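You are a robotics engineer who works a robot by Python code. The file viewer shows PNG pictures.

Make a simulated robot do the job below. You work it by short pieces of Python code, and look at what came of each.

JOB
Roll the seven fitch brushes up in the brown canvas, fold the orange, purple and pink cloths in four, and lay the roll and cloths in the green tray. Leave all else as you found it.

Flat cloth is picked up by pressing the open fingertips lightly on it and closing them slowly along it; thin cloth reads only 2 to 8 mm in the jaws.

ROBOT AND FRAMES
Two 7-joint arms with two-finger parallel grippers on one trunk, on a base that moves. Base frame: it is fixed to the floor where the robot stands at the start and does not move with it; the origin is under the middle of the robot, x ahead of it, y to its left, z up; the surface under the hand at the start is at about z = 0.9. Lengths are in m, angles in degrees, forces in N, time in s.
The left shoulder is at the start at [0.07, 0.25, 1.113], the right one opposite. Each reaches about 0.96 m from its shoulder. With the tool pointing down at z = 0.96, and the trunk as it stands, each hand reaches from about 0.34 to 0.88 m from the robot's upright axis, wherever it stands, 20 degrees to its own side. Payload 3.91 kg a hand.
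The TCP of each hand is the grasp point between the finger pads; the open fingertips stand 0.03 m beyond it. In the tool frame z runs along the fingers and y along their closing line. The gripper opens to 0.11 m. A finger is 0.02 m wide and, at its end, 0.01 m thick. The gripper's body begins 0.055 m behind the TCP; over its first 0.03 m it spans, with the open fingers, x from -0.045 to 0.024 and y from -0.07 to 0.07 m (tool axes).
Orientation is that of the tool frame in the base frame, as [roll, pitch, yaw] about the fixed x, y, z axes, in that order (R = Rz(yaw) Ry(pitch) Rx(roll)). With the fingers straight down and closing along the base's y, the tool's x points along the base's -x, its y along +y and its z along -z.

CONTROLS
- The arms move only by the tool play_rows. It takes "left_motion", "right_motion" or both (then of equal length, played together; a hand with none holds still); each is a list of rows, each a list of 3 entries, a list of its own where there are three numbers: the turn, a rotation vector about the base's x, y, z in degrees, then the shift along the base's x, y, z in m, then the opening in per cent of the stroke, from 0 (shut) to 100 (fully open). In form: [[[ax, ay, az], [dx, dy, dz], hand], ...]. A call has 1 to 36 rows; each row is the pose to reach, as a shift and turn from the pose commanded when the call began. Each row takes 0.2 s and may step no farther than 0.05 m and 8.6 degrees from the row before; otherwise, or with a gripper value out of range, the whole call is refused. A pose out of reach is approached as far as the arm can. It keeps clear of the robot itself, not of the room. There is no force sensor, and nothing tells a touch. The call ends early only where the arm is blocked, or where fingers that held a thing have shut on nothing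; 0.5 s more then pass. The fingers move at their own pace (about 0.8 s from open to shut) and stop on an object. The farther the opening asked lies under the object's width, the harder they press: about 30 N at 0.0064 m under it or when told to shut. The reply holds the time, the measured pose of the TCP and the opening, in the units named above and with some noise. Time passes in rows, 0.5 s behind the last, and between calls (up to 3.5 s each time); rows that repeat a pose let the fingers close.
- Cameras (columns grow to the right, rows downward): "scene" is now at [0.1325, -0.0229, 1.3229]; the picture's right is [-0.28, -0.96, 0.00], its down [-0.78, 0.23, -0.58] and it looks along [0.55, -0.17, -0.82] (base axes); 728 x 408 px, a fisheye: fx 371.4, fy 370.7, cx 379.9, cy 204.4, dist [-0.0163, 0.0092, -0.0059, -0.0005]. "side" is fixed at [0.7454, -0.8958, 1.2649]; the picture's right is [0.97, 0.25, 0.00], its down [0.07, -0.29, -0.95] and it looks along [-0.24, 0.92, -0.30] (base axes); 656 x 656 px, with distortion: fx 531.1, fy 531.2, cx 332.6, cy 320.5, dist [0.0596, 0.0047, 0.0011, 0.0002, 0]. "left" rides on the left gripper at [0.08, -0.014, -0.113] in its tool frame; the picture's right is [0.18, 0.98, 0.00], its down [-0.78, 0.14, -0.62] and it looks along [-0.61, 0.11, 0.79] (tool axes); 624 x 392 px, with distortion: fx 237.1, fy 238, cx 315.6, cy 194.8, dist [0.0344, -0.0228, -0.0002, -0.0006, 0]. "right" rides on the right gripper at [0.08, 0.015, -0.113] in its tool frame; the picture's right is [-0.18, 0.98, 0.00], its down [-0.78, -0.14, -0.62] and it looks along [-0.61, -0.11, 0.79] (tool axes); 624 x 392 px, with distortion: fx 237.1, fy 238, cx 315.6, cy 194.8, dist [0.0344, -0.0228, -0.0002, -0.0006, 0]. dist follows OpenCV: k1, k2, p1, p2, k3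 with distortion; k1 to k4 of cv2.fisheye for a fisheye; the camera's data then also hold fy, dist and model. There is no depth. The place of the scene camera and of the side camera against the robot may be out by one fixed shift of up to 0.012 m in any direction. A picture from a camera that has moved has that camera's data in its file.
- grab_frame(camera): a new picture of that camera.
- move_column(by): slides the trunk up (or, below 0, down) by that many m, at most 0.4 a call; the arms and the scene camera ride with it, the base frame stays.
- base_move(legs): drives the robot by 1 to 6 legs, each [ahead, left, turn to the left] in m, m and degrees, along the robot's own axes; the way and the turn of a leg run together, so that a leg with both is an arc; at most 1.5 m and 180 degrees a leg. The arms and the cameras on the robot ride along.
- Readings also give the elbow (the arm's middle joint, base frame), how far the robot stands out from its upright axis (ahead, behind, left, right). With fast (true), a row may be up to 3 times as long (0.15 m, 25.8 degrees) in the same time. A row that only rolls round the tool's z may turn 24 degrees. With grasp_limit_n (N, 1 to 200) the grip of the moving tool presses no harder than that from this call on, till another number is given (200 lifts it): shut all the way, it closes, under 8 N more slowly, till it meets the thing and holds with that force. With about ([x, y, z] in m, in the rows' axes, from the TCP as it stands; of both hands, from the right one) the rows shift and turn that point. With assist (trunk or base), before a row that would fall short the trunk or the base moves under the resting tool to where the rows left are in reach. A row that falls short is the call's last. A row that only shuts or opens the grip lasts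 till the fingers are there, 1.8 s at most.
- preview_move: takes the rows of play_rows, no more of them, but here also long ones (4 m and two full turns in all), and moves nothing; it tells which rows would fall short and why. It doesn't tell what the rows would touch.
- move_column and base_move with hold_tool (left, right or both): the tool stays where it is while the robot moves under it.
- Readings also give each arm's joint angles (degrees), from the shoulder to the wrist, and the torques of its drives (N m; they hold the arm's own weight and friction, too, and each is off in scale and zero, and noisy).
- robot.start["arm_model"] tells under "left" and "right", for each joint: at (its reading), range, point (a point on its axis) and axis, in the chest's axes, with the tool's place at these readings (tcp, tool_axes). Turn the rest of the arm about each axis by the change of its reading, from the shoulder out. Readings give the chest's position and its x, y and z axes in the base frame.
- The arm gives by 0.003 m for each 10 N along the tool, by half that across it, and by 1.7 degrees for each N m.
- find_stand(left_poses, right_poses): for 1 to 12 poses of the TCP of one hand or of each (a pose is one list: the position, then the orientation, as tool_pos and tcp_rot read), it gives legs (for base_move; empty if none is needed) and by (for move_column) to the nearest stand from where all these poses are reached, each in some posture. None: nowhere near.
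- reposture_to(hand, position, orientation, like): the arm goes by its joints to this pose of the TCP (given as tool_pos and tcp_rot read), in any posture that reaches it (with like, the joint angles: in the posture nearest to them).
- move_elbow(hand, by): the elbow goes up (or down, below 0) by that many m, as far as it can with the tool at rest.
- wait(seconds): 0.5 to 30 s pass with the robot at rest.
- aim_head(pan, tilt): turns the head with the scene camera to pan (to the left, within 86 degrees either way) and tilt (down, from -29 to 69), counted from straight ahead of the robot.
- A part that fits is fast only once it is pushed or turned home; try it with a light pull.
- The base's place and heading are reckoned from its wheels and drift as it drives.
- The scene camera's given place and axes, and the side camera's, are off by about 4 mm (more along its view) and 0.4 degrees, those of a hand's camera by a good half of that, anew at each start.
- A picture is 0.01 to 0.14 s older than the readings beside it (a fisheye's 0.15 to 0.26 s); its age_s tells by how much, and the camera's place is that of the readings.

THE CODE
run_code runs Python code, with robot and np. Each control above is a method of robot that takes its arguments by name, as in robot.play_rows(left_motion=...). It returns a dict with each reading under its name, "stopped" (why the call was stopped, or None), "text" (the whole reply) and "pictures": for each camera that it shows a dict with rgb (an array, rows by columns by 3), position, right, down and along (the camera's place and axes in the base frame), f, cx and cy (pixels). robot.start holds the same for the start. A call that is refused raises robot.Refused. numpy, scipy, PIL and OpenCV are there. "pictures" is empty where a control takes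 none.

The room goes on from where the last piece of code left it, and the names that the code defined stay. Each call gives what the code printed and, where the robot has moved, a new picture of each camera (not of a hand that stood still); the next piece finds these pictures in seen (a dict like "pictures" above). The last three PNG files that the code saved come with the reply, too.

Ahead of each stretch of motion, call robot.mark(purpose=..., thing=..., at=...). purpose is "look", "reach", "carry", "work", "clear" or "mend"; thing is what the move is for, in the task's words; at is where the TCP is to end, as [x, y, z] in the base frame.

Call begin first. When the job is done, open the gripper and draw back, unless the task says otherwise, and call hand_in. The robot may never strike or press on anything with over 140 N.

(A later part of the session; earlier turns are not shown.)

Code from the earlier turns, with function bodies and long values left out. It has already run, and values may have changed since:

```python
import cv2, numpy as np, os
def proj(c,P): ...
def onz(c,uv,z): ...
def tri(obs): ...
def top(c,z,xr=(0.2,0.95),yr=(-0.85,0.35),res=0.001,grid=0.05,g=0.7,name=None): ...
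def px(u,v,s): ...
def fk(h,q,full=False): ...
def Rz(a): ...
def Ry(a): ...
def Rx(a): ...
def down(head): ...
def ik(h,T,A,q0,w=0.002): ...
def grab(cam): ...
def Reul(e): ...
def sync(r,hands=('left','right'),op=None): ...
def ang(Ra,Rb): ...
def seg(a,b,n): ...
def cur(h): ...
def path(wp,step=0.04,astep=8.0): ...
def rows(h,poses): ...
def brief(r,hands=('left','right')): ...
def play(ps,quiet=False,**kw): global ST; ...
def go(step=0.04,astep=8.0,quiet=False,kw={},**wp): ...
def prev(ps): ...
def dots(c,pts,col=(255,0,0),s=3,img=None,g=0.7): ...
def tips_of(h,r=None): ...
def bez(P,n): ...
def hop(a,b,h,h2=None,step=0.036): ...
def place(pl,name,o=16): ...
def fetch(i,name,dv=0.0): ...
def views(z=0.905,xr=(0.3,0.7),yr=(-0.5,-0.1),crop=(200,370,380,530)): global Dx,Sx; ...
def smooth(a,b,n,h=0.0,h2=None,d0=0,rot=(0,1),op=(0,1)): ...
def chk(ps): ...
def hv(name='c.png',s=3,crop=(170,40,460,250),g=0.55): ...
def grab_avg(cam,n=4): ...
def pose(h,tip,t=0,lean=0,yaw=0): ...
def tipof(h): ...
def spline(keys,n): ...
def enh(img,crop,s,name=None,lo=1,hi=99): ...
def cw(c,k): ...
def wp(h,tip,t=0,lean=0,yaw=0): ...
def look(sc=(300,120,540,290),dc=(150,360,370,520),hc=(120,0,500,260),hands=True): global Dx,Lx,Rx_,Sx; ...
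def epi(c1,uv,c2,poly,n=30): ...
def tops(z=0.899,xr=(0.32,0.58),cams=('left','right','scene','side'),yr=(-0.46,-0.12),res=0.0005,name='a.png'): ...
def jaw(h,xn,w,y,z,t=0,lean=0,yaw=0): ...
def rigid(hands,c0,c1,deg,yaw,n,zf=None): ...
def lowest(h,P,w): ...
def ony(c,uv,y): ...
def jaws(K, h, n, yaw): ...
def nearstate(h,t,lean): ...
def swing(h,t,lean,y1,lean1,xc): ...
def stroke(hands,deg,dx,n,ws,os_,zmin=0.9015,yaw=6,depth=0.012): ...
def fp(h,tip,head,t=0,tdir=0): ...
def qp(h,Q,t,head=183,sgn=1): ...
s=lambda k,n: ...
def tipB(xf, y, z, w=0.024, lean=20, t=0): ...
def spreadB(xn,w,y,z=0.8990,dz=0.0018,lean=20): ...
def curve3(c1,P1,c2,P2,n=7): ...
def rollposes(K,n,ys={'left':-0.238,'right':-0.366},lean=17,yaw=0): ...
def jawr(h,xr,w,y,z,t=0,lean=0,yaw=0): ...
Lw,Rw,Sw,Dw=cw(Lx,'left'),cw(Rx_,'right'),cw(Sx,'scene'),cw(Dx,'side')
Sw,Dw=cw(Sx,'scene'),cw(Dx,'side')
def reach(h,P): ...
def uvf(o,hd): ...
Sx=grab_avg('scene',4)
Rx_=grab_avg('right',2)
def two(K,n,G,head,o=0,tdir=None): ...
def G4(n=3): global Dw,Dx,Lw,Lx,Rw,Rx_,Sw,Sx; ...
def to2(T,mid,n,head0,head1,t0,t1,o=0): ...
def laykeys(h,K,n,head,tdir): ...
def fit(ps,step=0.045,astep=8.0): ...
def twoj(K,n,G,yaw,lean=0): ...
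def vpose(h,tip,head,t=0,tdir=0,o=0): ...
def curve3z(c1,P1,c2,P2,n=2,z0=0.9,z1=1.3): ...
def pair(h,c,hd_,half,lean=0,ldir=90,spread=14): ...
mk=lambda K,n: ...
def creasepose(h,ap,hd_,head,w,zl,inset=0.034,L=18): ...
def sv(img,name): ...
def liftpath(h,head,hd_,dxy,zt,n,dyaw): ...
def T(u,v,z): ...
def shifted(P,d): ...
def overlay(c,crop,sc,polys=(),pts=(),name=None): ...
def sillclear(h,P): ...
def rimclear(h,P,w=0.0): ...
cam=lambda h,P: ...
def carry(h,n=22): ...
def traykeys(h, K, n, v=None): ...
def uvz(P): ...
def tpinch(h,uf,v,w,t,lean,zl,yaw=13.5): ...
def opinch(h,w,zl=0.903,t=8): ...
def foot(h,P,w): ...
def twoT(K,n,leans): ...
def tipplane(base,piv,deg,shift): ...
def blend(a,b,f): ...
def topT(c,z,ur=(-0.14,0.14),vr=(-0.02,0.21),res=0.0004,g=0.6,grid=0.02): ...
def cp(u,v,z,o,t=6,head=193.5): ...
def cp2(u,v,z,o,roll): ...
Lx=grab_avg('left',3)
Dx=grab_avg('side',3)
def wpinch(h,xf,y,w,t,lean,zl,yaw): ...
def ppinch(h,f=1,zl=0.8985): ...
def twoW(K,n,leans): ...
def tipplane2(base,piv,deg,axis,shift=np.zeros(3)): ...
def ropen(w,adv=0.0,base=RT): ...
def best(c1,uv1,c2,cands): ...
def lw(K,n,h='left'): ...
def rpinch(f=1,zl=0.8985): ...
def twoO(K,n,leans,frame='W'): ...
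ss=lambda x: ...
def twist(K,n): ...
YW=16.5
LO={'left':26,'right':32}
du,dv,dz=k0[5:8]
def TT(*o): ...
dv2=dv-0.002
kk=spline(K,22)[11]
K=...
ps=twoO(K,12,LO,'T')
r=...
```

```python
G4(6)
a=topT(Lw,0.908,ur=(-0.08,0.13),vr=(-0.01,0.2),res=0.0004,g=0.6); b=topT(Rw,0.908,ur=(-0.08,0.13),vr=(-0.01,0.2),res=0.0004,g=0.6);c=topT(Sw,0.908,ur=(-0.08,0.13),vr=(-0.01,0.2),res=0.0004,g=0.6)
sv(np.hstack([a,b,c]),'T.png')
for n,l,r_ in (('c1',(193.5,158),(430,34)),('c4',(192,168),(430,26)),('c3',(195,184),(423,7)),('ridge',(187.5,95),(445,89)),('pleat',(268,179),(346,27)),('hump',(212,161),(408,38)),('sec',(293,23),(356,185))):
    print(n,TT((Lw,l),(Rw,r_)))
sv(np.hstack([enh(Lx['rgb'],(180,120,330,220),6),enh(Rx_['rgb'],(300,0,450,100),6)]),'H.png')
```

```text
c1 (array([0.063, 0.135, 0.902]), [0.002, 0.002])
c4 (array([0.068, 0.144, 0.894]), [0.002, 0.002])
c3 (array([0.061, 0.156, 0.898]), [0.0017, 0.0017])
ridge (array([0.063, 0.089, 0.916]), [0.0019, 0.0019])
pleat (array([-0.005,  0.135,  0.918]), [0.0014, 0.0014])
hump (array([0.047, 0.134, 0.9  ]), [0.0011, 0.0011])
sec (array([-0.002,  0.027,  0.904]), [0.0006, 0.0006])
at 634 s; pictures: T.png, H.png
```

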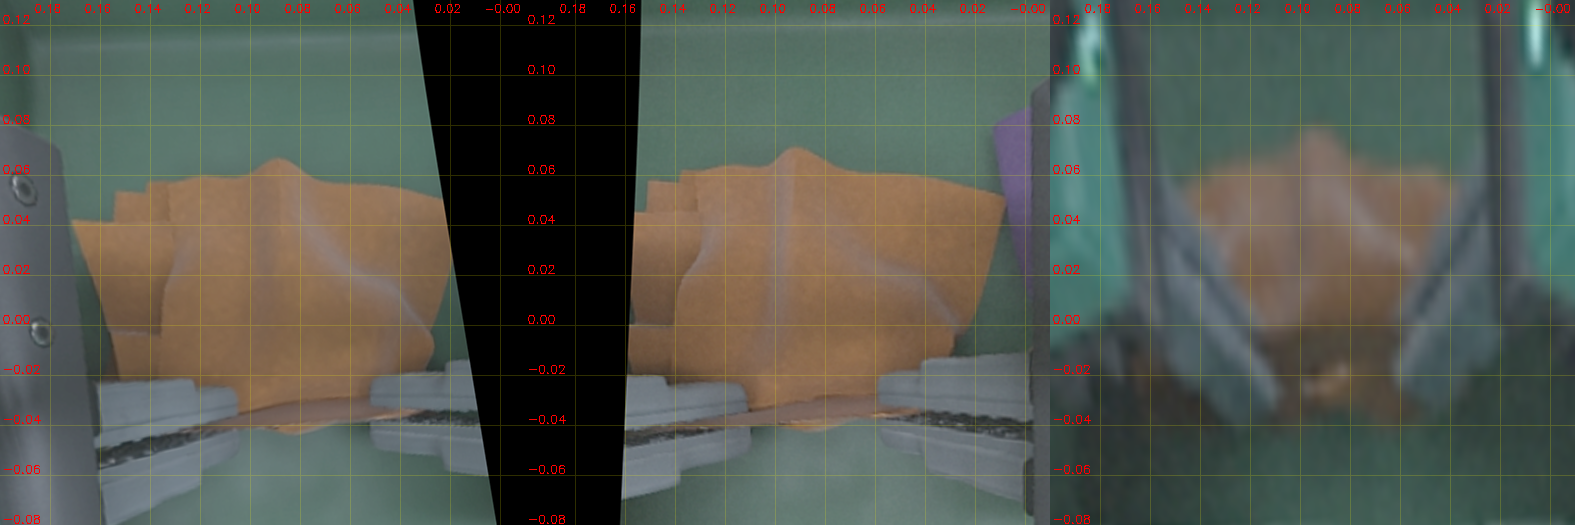

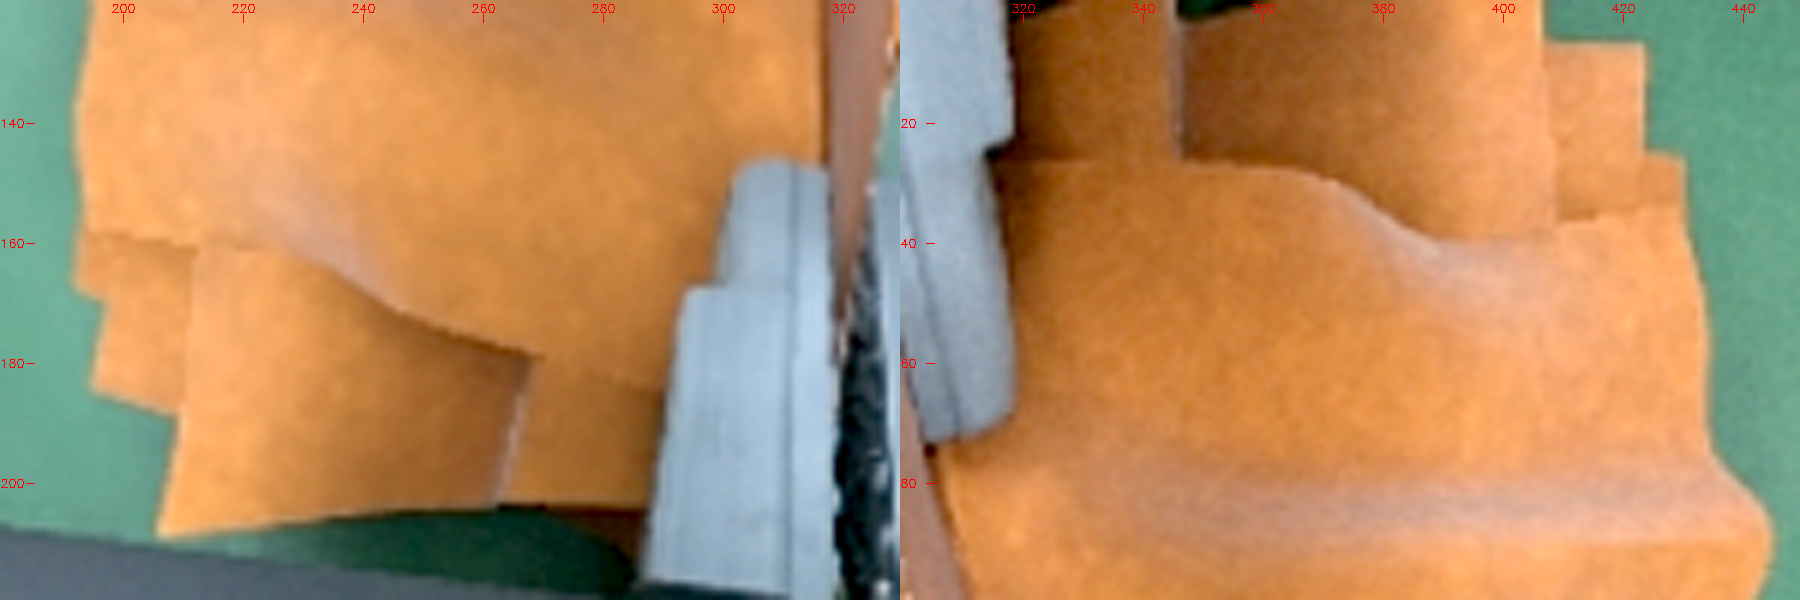

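```python
K=[(-0.037,0.113,0.921,10,16.5,du,dv2,dz,0),(-0.037,0.112,0.9135,7,16.5,du,dv2,dz,0),(-0.033,0.112,0.9102,6,16.5,du,dv2,dz,0),(-0.015,0.112,0.910,6,16.5,du,dv2,dz,0),(0.003,0.112,0.910,7,17,du,dv2,dz,0)]
ps=twoO(K,12,LO,'T'); chk(ps)
for h in ps: print(h,[round(rimclear(h,P),3) for P in ps[h]],[lowest(h,P,0.0035)[0] for P in ps[h]])
r=prev(ps)
```

```text
left 12 max step 0.007 max turn 1.3
right 12 max step 0.007 max turn 1.3
left [0.015, 0.013, 0.011, 0.01, 0.009, 0.008, 0.008, 0.008, 0.008, 0.008, 0.008, 0.008] [0.9119, 0.9095, 0.9077, 0.9063, 0.9052, 0.9046, 0.9045, 0.9044, 0.9044, 0.9044, 0.9043, 0.9042]
right [0.02, 0.021, 0.021, 0.021, 0.023, 0.025, 0.029, 0.036, 0.042, 0.048, 0.054, 0.054] [0.9123, 0.9099, 0.9081, 0.9067, 0.9056, 0.905, 0.9049, 0.9048, 0.9048, 0.9048, 0.9047, 0.9046]
every row is in reach
at 634 s; pictures: scene, side
```

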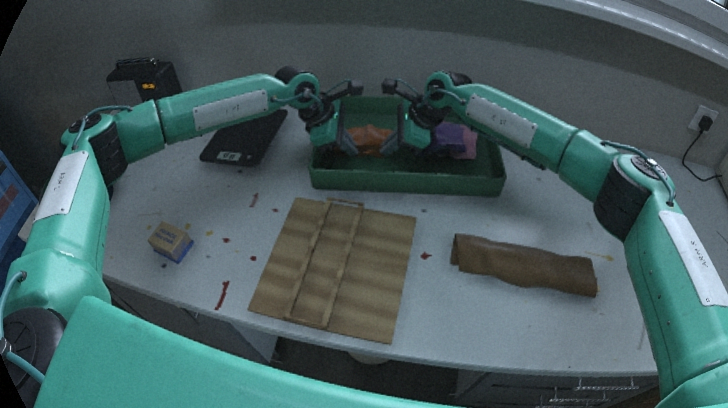

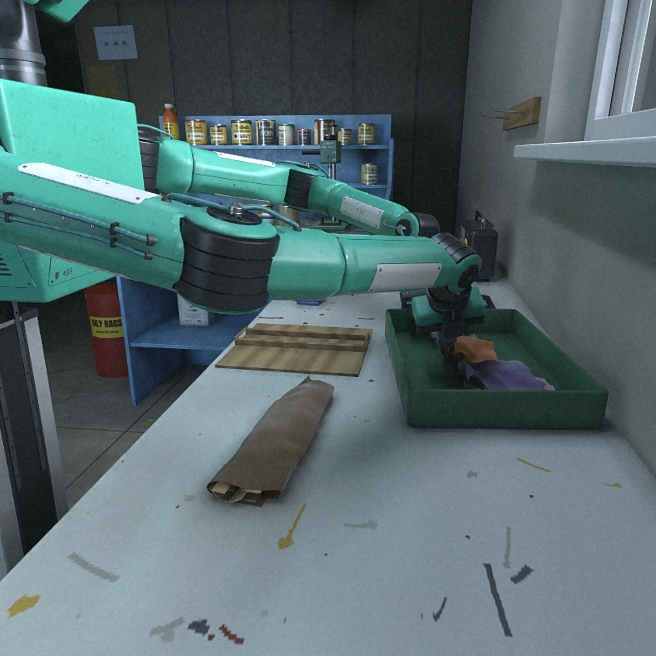

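```python
K=[(-0.037,0.113,0.921,10,16.5,du,dv2,dz,0),(-0.037,0.113,0.9155,8,18,du+0.001,dv2,dz,0),(-0.033,0.113,0.9130,7,21,du+0.002,dv2,dz,0),(-0.019,0.113,0.9128,8,22.5,du+0.002,dv2,dz,0),(-0.004,0.113,0.9128,9,22.5,du+0.002,dv2,dz,0)]
ps=twoO(K,12,LO,'T'); chk(ps)
for h in ps: print(h,[round(rimclear(h,P),3) for P in ps[h]],[lowest(h,P,0.0035)[0] for P in ps[h]])
r=prev(ps)
if 'every row' in r['text'] and min(rimclear(h,P) for h in ps for P in ps[h])>0.008:
    robot.mark(purpose='carry',thing='orange cloth',at=list(map(float,ps['left'][-1][0])))
    r=play(ps)
    G4(3); sv(np.vstack([enh(Lx['rgb'],(120,0,440,220),3),enh(Rx_['rgb'],(200,0,520,220),3)]),'H.png'); sv(enh(Sx['rgb'],(300,70,520,200),5),'S.png'); sv(enh(Dx['rgb'],(400,280,560,400),6),'D.png')
```

```text
left 12 max step 0.005 max turn 1.2
right 12 max step 0.006 max turn 1.2
left [0.016, 0.014, 0.013, 0.012, 0.011, 0.011, 0.011, 0.011, 0.011, 0.01, 0.01, 0.01] [0.9126, 0.9108, 0.9095, 0.9085, 0.9076, 0.9072, 0.9071, 0.9069, 0.9068, 0.9068, 0.9067, 0.9066]
right [0.021, 0.023, 0.024, 0.028, 0.032, 0.037, 0.042, 0.047, 0.051, 0.056, 0.056, 0.052] [0.913, 0.9112, 0.9099, 0.9089, 0.908, 0.9076, 0.9075, 0.9073, 0.9072, 0.9072, 0.9071, 0.907]
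every row is in reach
left [0.6967 0.1256 0.9399] [-170.2, -26.0, -71.5] open 0.0035 err [-0.0002  0.0001  0.0005] aerr 0.5 q [77.4, 39.9, -90.7, 77.5, -87.7, 53.2, -41.1] tq [24.89, 4.27, 7.21, 0.93, -0.23, 0.14, -0.01]
right [0.7408 0.0352 0.9441] [169.8, -31.7, 118.2] open 0.0034 err [-0.0011  0.0021  0.0029] aerr 0.5 q [76.7, -7.8, -83.1, 25.6, -72.7, 66.7, -84.4] tq [24.01, 1.88, 2.88, -0.09, -0.87, -0.46, 0.02]
at 637 s; pictures: scene, right, left, side, H.png, S.png, D.png
```

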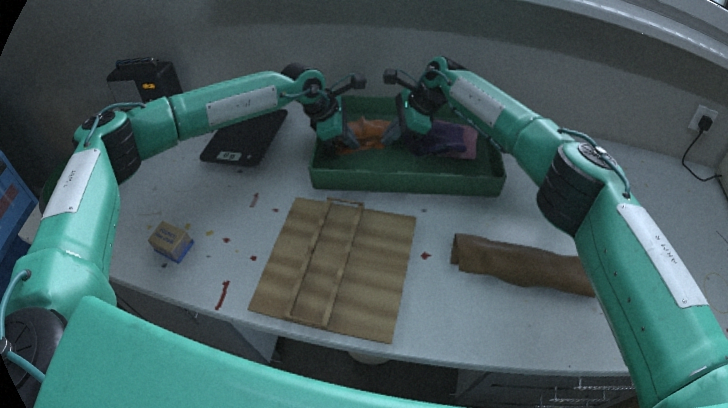

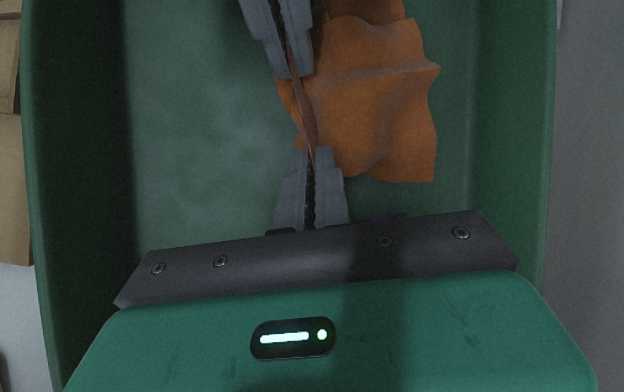

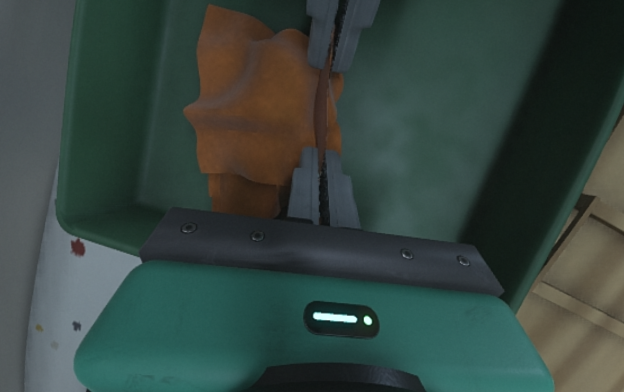

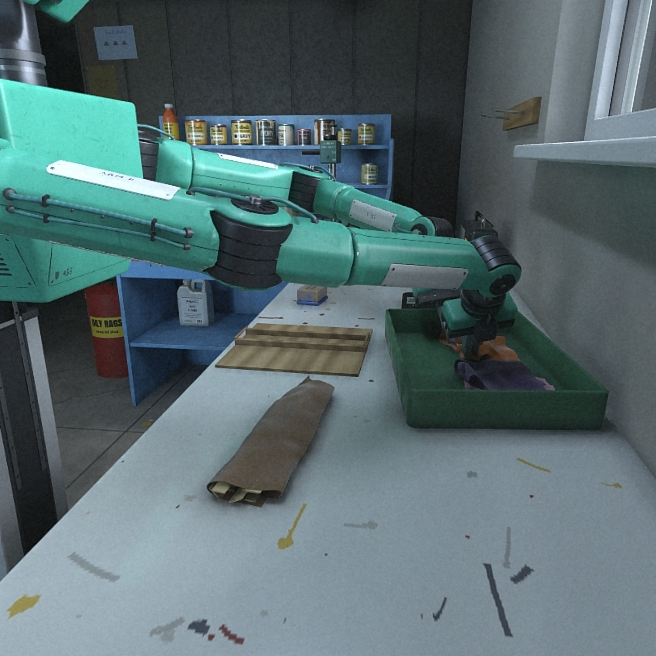

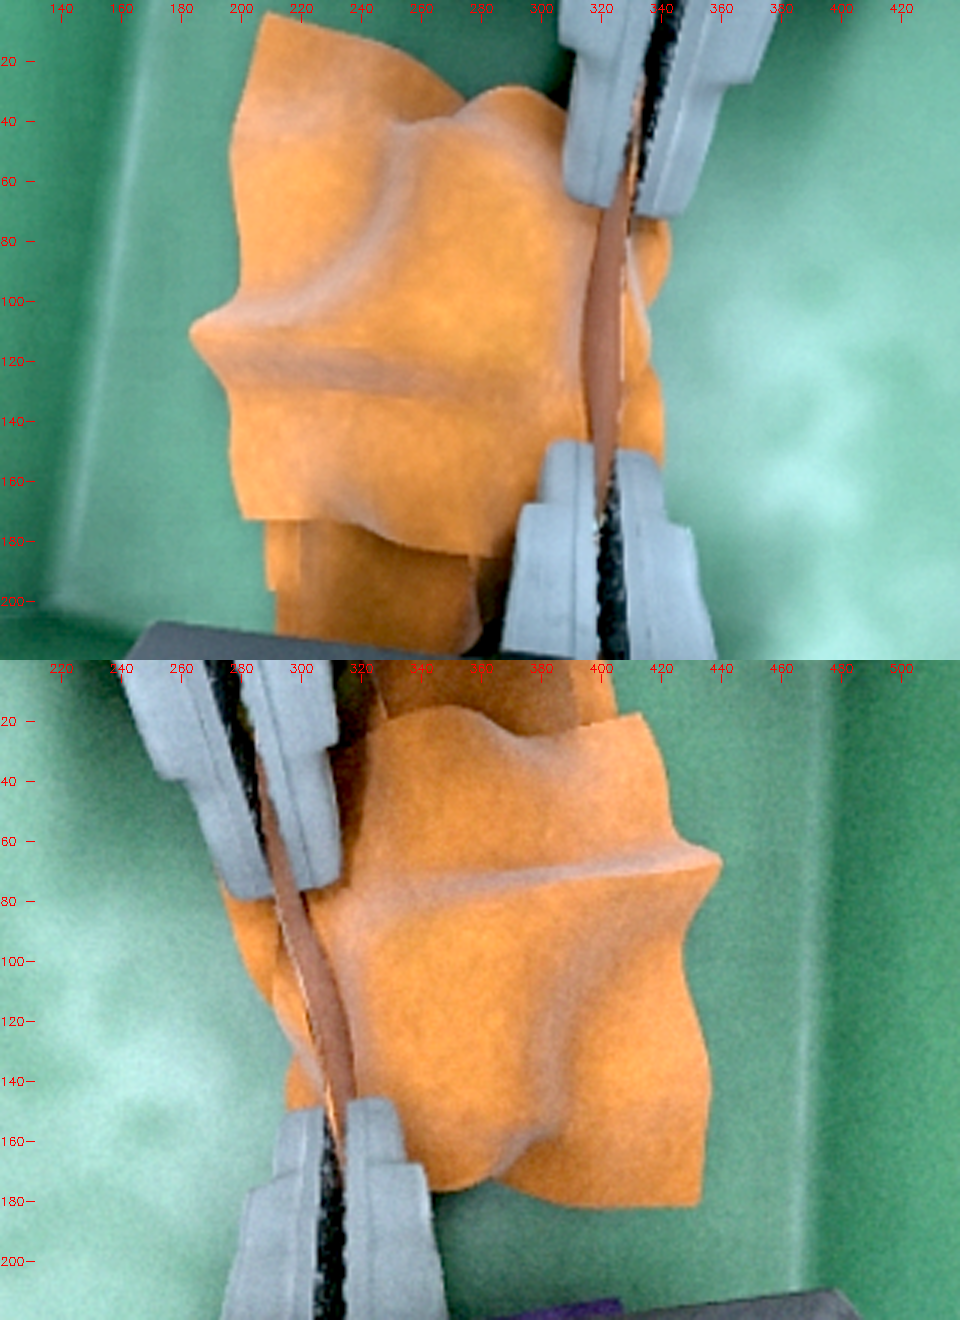

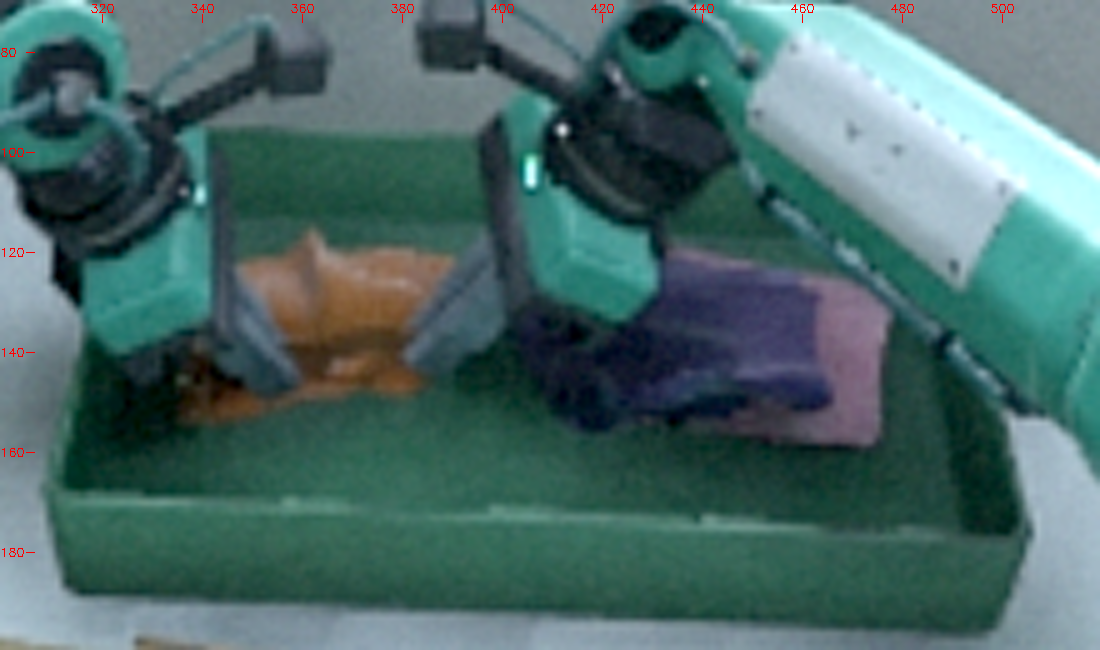

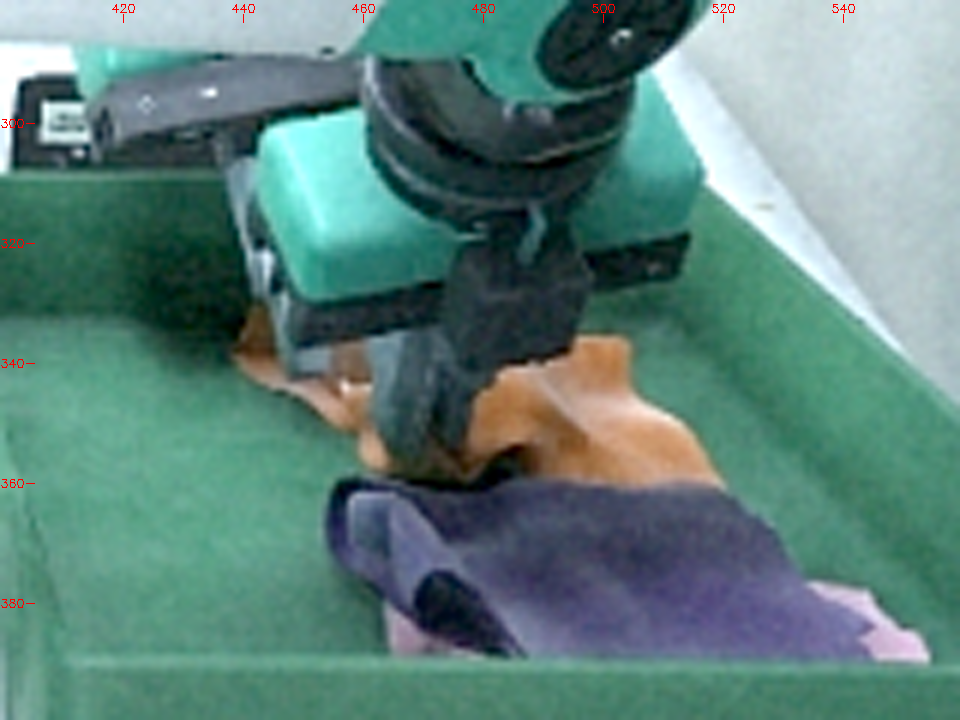

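```python
d2=du+0.002
K=[(-0.004,0.113,0.9128,9,22.5,d2,dv2,dz,0),(-0.010,0.113,0.9165,11,21,d2,dv2,dz,0),(-0.016,0.113,0.9185,12,20,d2,dv2,dz,0),(-0.021,0.113,0.9195,12,20,d2,dv2,dz,14),(-0.031,0.112,0.922,11,19,d2,dv2,dz,32),(-0.037,0.111,0.932,10,18,d2,dv2,dz,42),(-0.04,0.11,0.965,10,16,d2,dv2-0.003,dz,44)]
ps=twoO(K,12,LO,'T'); chk(ps)
for h in ps: print(h,[round(rimclear(h,P,P[2]*0.0011),3) for P in ps[h]],[lowest(h,P,P[2]*0.0011)[0] for P in ps[h]])
r=prev(ps)
if 'every row' in r['text'] and min(rimclear(h,P,P[2]*0.0011) for h in ps for P in ps[h])>0.008:
    robot.mark(purpose='clear',thing='orange cloth',at=list(map(float,ps['left'][-1][0])))
    r=play(ps)
    G4(4); sv(np.vstack([enh(Lx['rgb'],(120,0,440,220),3),enh(Rx_['rgb'],(200,0,520,220),3)]),'H.png'); sv(enh(Sx['rgb'],(300,70,520,200),5),'S.png'); sv(enh(Dx['rgb'],(400,280,560,400),6),'D.png')
```

```text
left 12 max step 0.020 max turn 1.4
right 12 max step 0.021 max turn 1.4
left [0.012, 0.013, 0.013, 0.014, 0.014, 0.015, 0.016, 0.017, 0.021, 0.028, 0.04, 0.047] [0.9088, 0.9103, 0.9113, 0.9121, 0.912, 0.9115, 0.9115, 0.9124, 0.9157, 0.9219, 0.9347, 0.9547]
right [0.059, 0.054, 0.049, 0.046, 0.044, 0.042, 0.037, 0.032, 0.03, 0.031, 0.04, 0.055] [0.9092, 0.9107, 0.9118, 0.9125, 0.9125, 0.9119, 0.9119, 0.9128, 0.9161, 0.9223, 0.9351, 0.9552]
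every row is in reach
left [0.664  0.1153 0.991 ] [-168.8, -25.4, -78.9] open 0.0494 err [ 0.0006  0.0003 -0.0006] aerr 0.2 q [81.6, 44.2, -90.5, 86.9, -86.6, 56.9, -42.5] tq [24.96, 1.85, 8.79, 1.79, 0.17, -0.43, -0.04]
right [0.6993 0.0163 0.9937] [168.1, -31.1, 112.1] open 0.049 err [0.0001 0.0006 0.0003] aerr 0.4 q [80.3, 7.4, -87.6, 59.0, -79.1, 58.5, -57.4] tq [26.07, -0.91, 9.49, 1.44, 0.55, -0.57, -0.12]
at 640 s; pictures: scene, right, left, side, H.png, S.png, D.png
```

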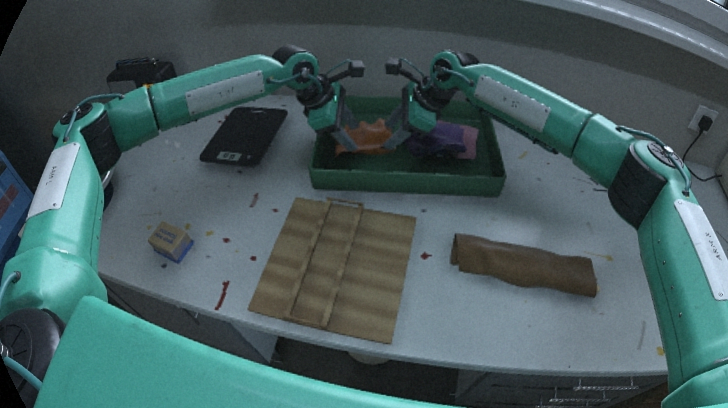

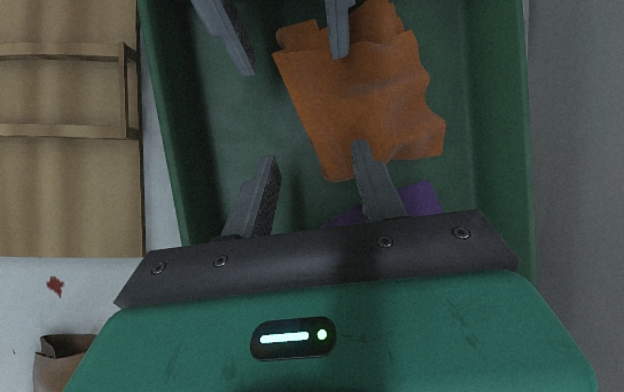

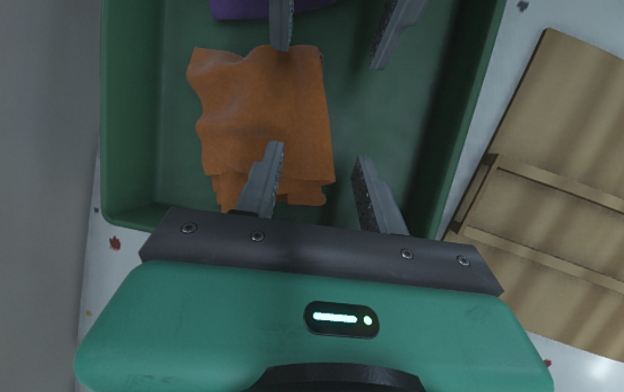

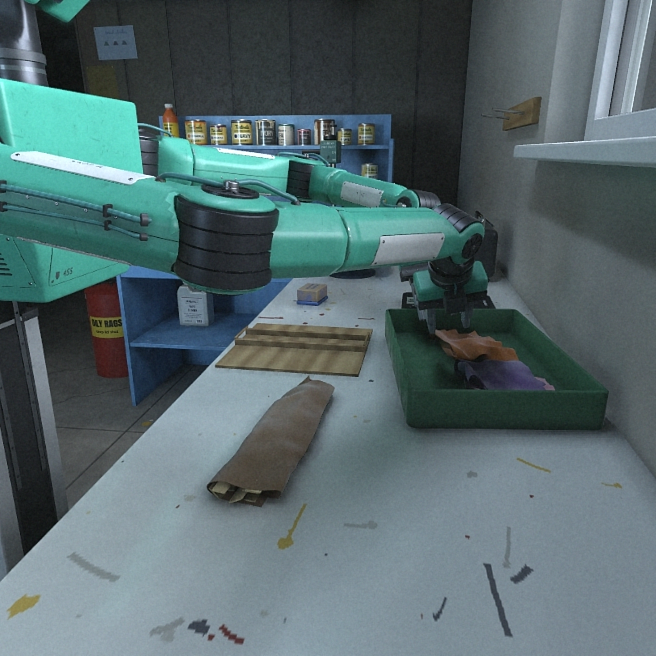

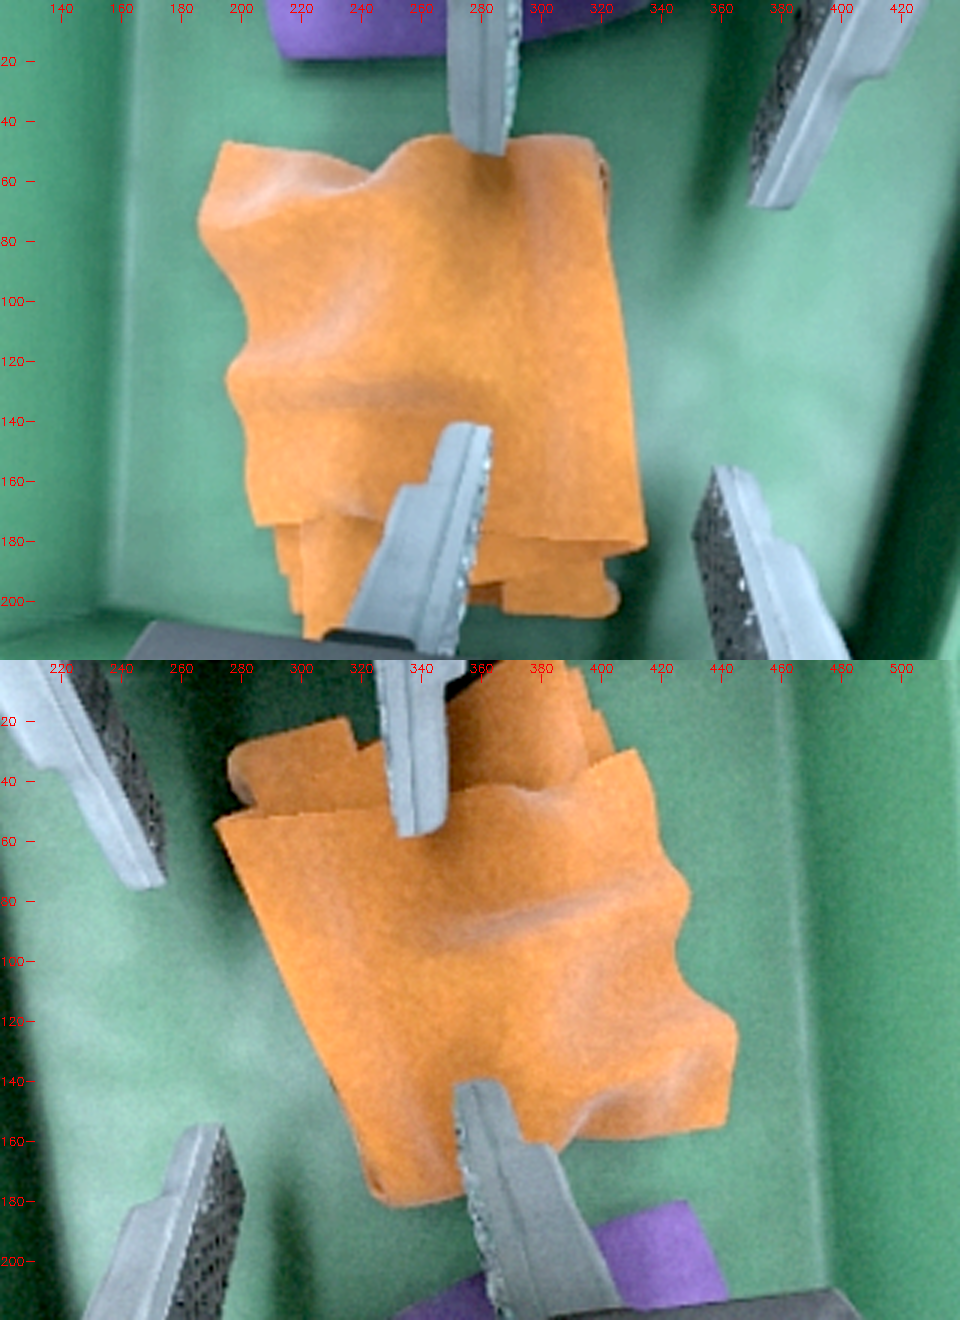

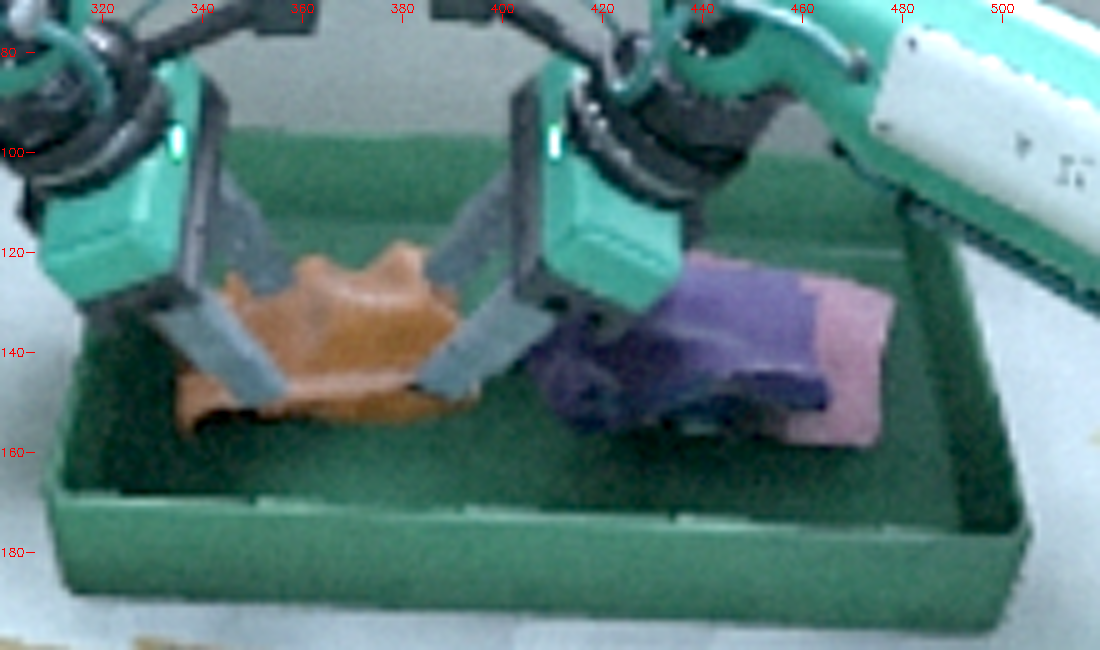

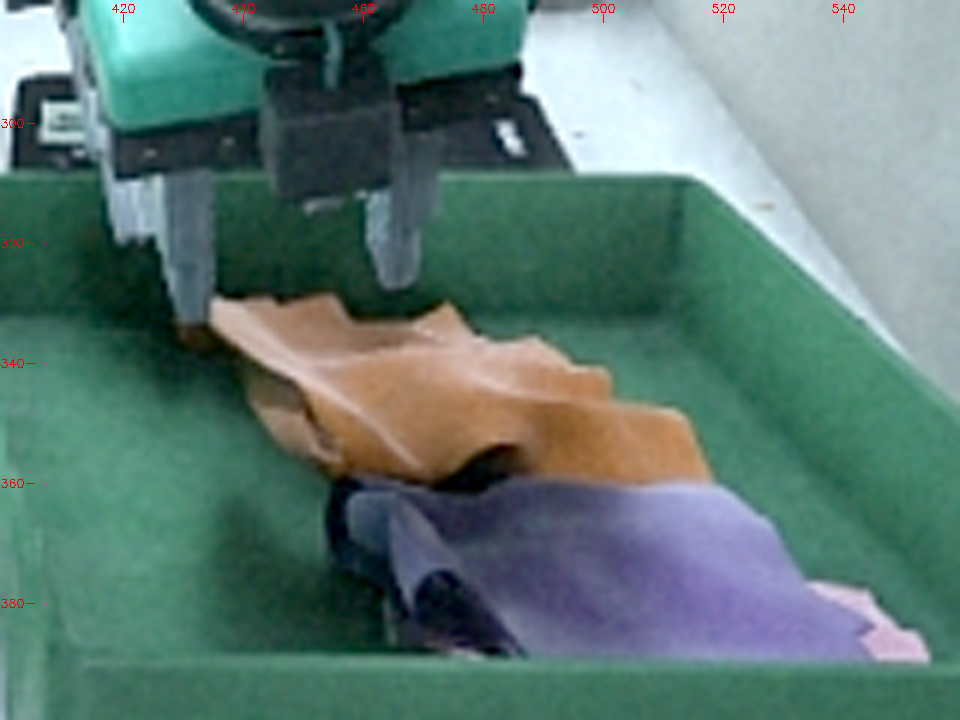

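```python
G4(8)
a=topT(Lw,0.91,ur=(-0.08,0.13),vr=(-0.01,0.2),res=0.0004,g=0.6); b=topT(Rw,0.91,ur=(-0.08,0.13),vr=(-0.01,0.2),res=0.0004,g=0.6);c=topT(Sw,0.91,ur=(-0.08,0.13),vr=(-0.01,0.2),res=0.0004,g=0.6)
sv(np.hstack([a,b,c]),'T.png')
sv(np.hstack([enh(Lx['rgb'],(180,120,350,220),5),enh(Rx_['rgb'],(265,0,435,100),5)]),'H.png')
print('top crease end',TT((Lw,(335,182)),(Rw,(271,54)),(Dw,(435,329))))
print('wave',TT((Lw,(186,73)),(Rw,(445,124)),(Dw,(513,348))))
print('ridge',TT((Lw,(195,125)),(Rw,(429,77)),(Dw,(501,341))))
print('sec end',TT((Lw,(195,47)),(Rw,(441,155))))
print('c1',TT((Lw,(205,175)),(Rw,(411,29))))
print('step',TT((Lw,(287,204)),(Rw,(315,19)),(Dw,(455,328))))
```

```text
top crease end (array([-0.049,  0.124,  0.936]), [0.0079, 0.0063, 0.0141])
wave (array([0.095, 0.063, 0.915]), [0.0046, 0.0008, 0.005])
ridge (array([0.084, 0.106, 0.913]), [0.0049, 0.0012, 0.0061])
sec end (array([0.105, 0.035, 0.886]), [0.0021, 0.0021])
c1 (array([0.072, 0.153, 0.903]), [0.0019, 0.0019])
step (array([-0.009,  0.154,  0.926]), [0.011, 0.0083, 0.0192])
at 640 s; pictures: T.png, H.png
```

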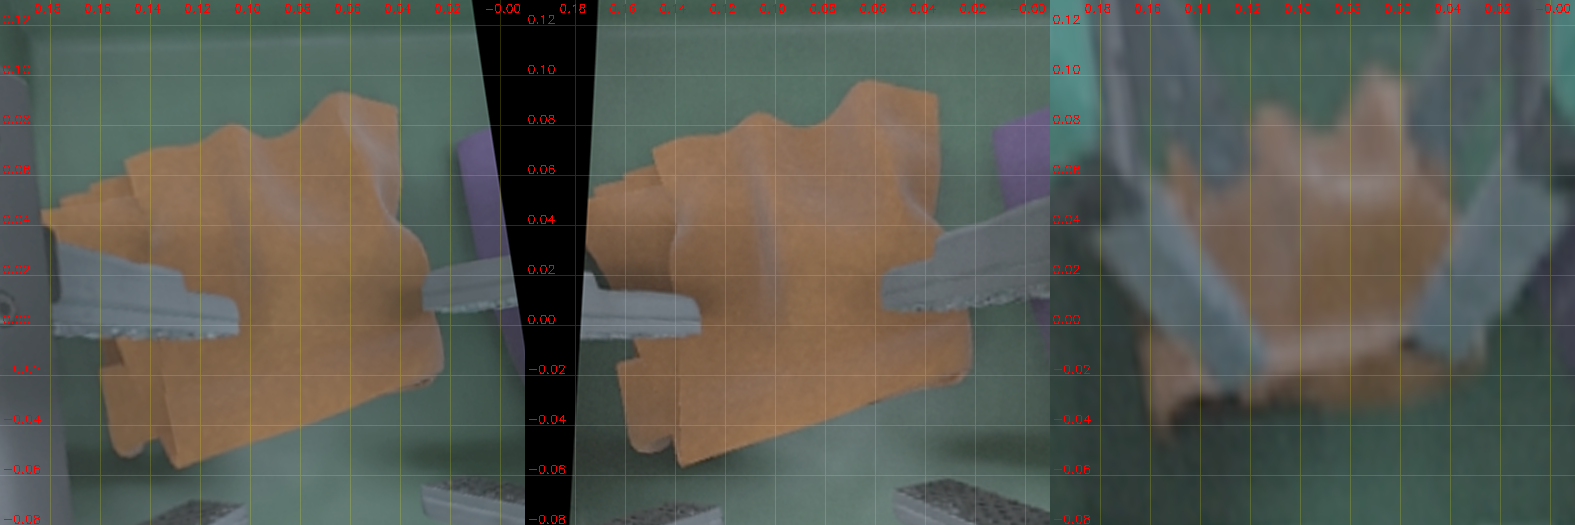

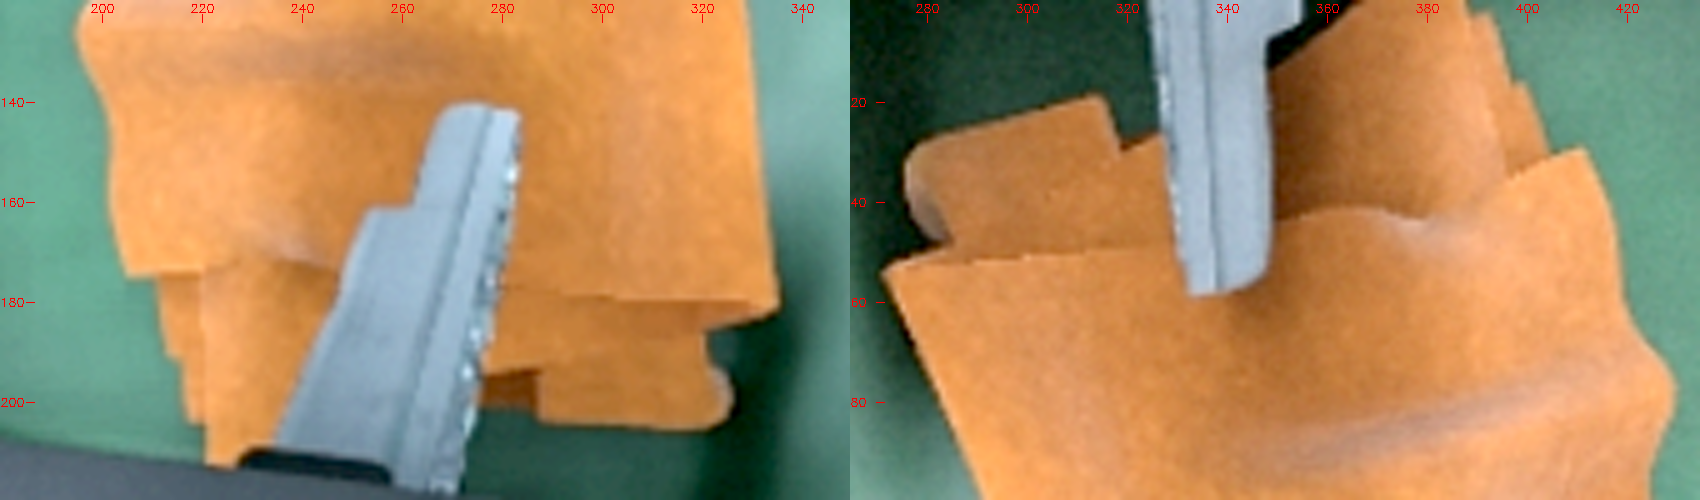

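```python
sv(enh(Dx['rgb'],(420,315,490,370),14,None,0.5,99.5),'D.png'); sv(enh(Sx['rgb'],(325,125,405,165),13,None,0.5,99.5),'S.png')
for n,l,r_ in (('top apex',(335,181),(271,54)),('step',(287,204),(315,19)),('loop',(326,199),(275.5,34)),('loop top',(319,205),(281,27)),('c1',(205,175),(411,29)),('c4',(213,191),(399,16)),('c3',(217,204),(391,3)),('corner',(317,48),(326,181)),('secend',(195,47),(441,155))):
    print(n,TT((Lw,l),(Rw,r_)), 'side', proj(Dw,T(*TT((Lw,l),(Rw,r_))[0])).round(0),'scene',proj(Sw,T(*TT((Lw,l),(Rw,r_))[0])).round(0))
for z in (0.905,0.915,0.925,0.935):
    p=onz(Lw,np.array((335,181.)),z); q=onz(Lw,np.array((287,204.)),z); f=onz(Lw,np.array((326,199.)),z)
    print(z,uvz(p),proj(Dw,p).round(0),proj(Sw,p).round(0),'| step',uvz(q),proj(Dw,q).round(0),'| loop',uvz(f),proj(Dw,f).round(0),proj(Sw,f).round(0))
```

```text
top apex (array([-0.056,  0.126,  0.934]), [0.0006, 0.0006]) side [424. 329.] scene [348. 152.]
step (array([-0.017,  0.159,  0.917]), [0.0011, 0.0011]) side [441. 332.] scene [336. 145.]
loop (array([-0.052,  0.144,  0.927]), [0.0011, 0.0011]) side [425. 329.] scene [340. 153.]
loop top (array([-0.046,  0.152,  0.921]), [0.0012, 0.0012]) side [427. 331.] scene [337. 153.]
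c1 (array([0.072, 0.153, 0.903]), [0.0019, 0.0019]) side [485. 339.] scene [345. 126.]
c4 (array([0.066, 0.169, 0.895]), [0.0016, 0.0016]) side [480. 340.] scene [339. 130.]
c3 (array([0.061, 0.183, 0.892]), [0.0011, 0.0011]) side [475. 339.] scene [333. 132.]
corner (array([-0.019,  0.023,  0.907]), [0.0012, 0.0012]) side [453. 361.] scene [397. 152.]
secend (array([0.105, 0.035, 0.886]), [0.0021, 0.0021]) side [519. 370.] scene [394. 125.]
0.905 [-0.057  0.13   0.905] [422. 342.] [347. 162.] | step [-0.016  0.162  0.905] [440. 337.] | loop [-0.053  0.149  0.905] [423. 339.] [339. 160.]
0.915 [-0.057  0.129  0.915] [423. 337.] [347. 159.] | step [-0.018  0.159  0.915] [440. 332.] | loop [-0.053  0.147  0.915] [424. 334.] [340. 157.]
0.925 [-0.057  0.127  0.925] [423. 333.] [348. 155.] | step [-0.02   0.157  0.925] [440. 328.] | loop [-0.053  0.144  0.925] [424. 330.] [340. 154.]
0.935 [-0.057  0.126  0.935] [424. 328.] [348. 152.] | step [-0.021  0.154  0.935] [439. 324.] | loop [-0.053  0.142  0.935] [425. 326.] [341. 150.]
at 640 s; pictures: D.png, S.png
```

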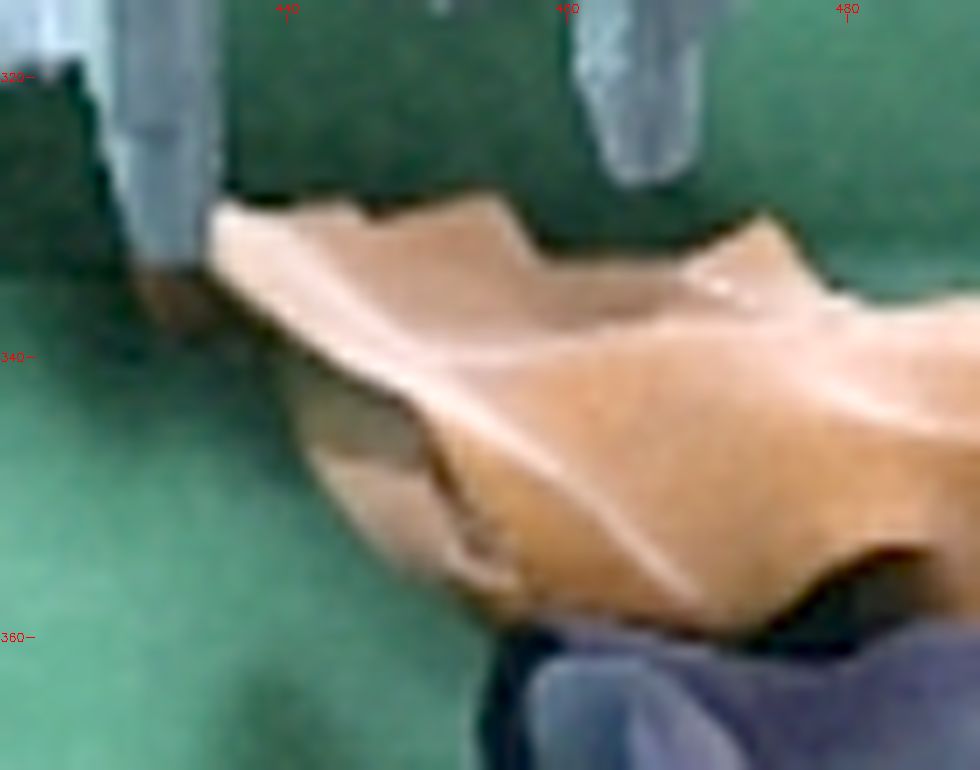

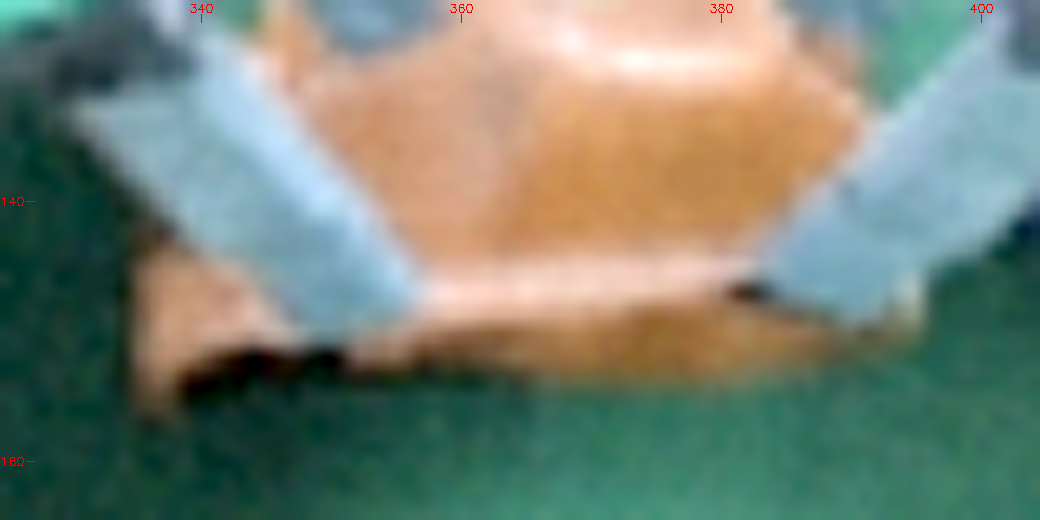

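```python
K=[(-0.04,0.11,0.965,10,16,d2,dv2-0.003,dz,44),(-0.05,0.108,1.0,10,14,d2,dv2-0.008,dz,48),(-0.075,0.10,1.04,10,11,d2,dv2-0.018,dz,55)]
ps=twoO(K,5,LO,'T'); chk(ps); r=prev(ps)
if 'every row' in r['text']:
    robot.mark(purpose='clear',thing='orange cloth',at=list(map(float,ps['left'][-1][0])))
    r=play(ps)
    G4(10); sv(enh(Dx['rgb'],(415,310,525,375),10,None,0.5,99.5),'D.png'); sv(enh(Sx['rgb'],(325,110,410,165),12,None,0.5,99.5),'S.png')
    sv(np.hstack([enh(Lx['rgb'],(170,60,340,210),5),enh(Rx_['rgb'],(290,0,460,150),5)]),'H.png')
```

```text
left 5 max step 0.021 max turn 1.3
right 5 max step 0.024 max turn 1.3
every row is in reach
left [0.6327 0.0973 1.0666] [-169.0, -25.6, -83.8] open 0.0604 err [-0.     -0.0005  0.    ] aerr 0.1 q [87.9, 46.6, -88.9, 94.1, -82.5, 63.3, -42.0] tq [24.46, 0.99, 8.87, 0.9, 0.11, -0.38, 0.02]
right [ 0.6625 -0.0179  1.0691] [168.0, -31.4, 107.6] open 0.06 err [-0.0007  0.0007  0.0007] aerr 0.4 q [87.4, 16.6, -89.0, 76.9, -80.4, 58.2, -41.5] tq [24.69, -0.32, 10.28, 1.01, 0.49, -0.58, 0.0]
at 642 s; pictures: scene, right, left, side, D.png, S.png, H.png
```

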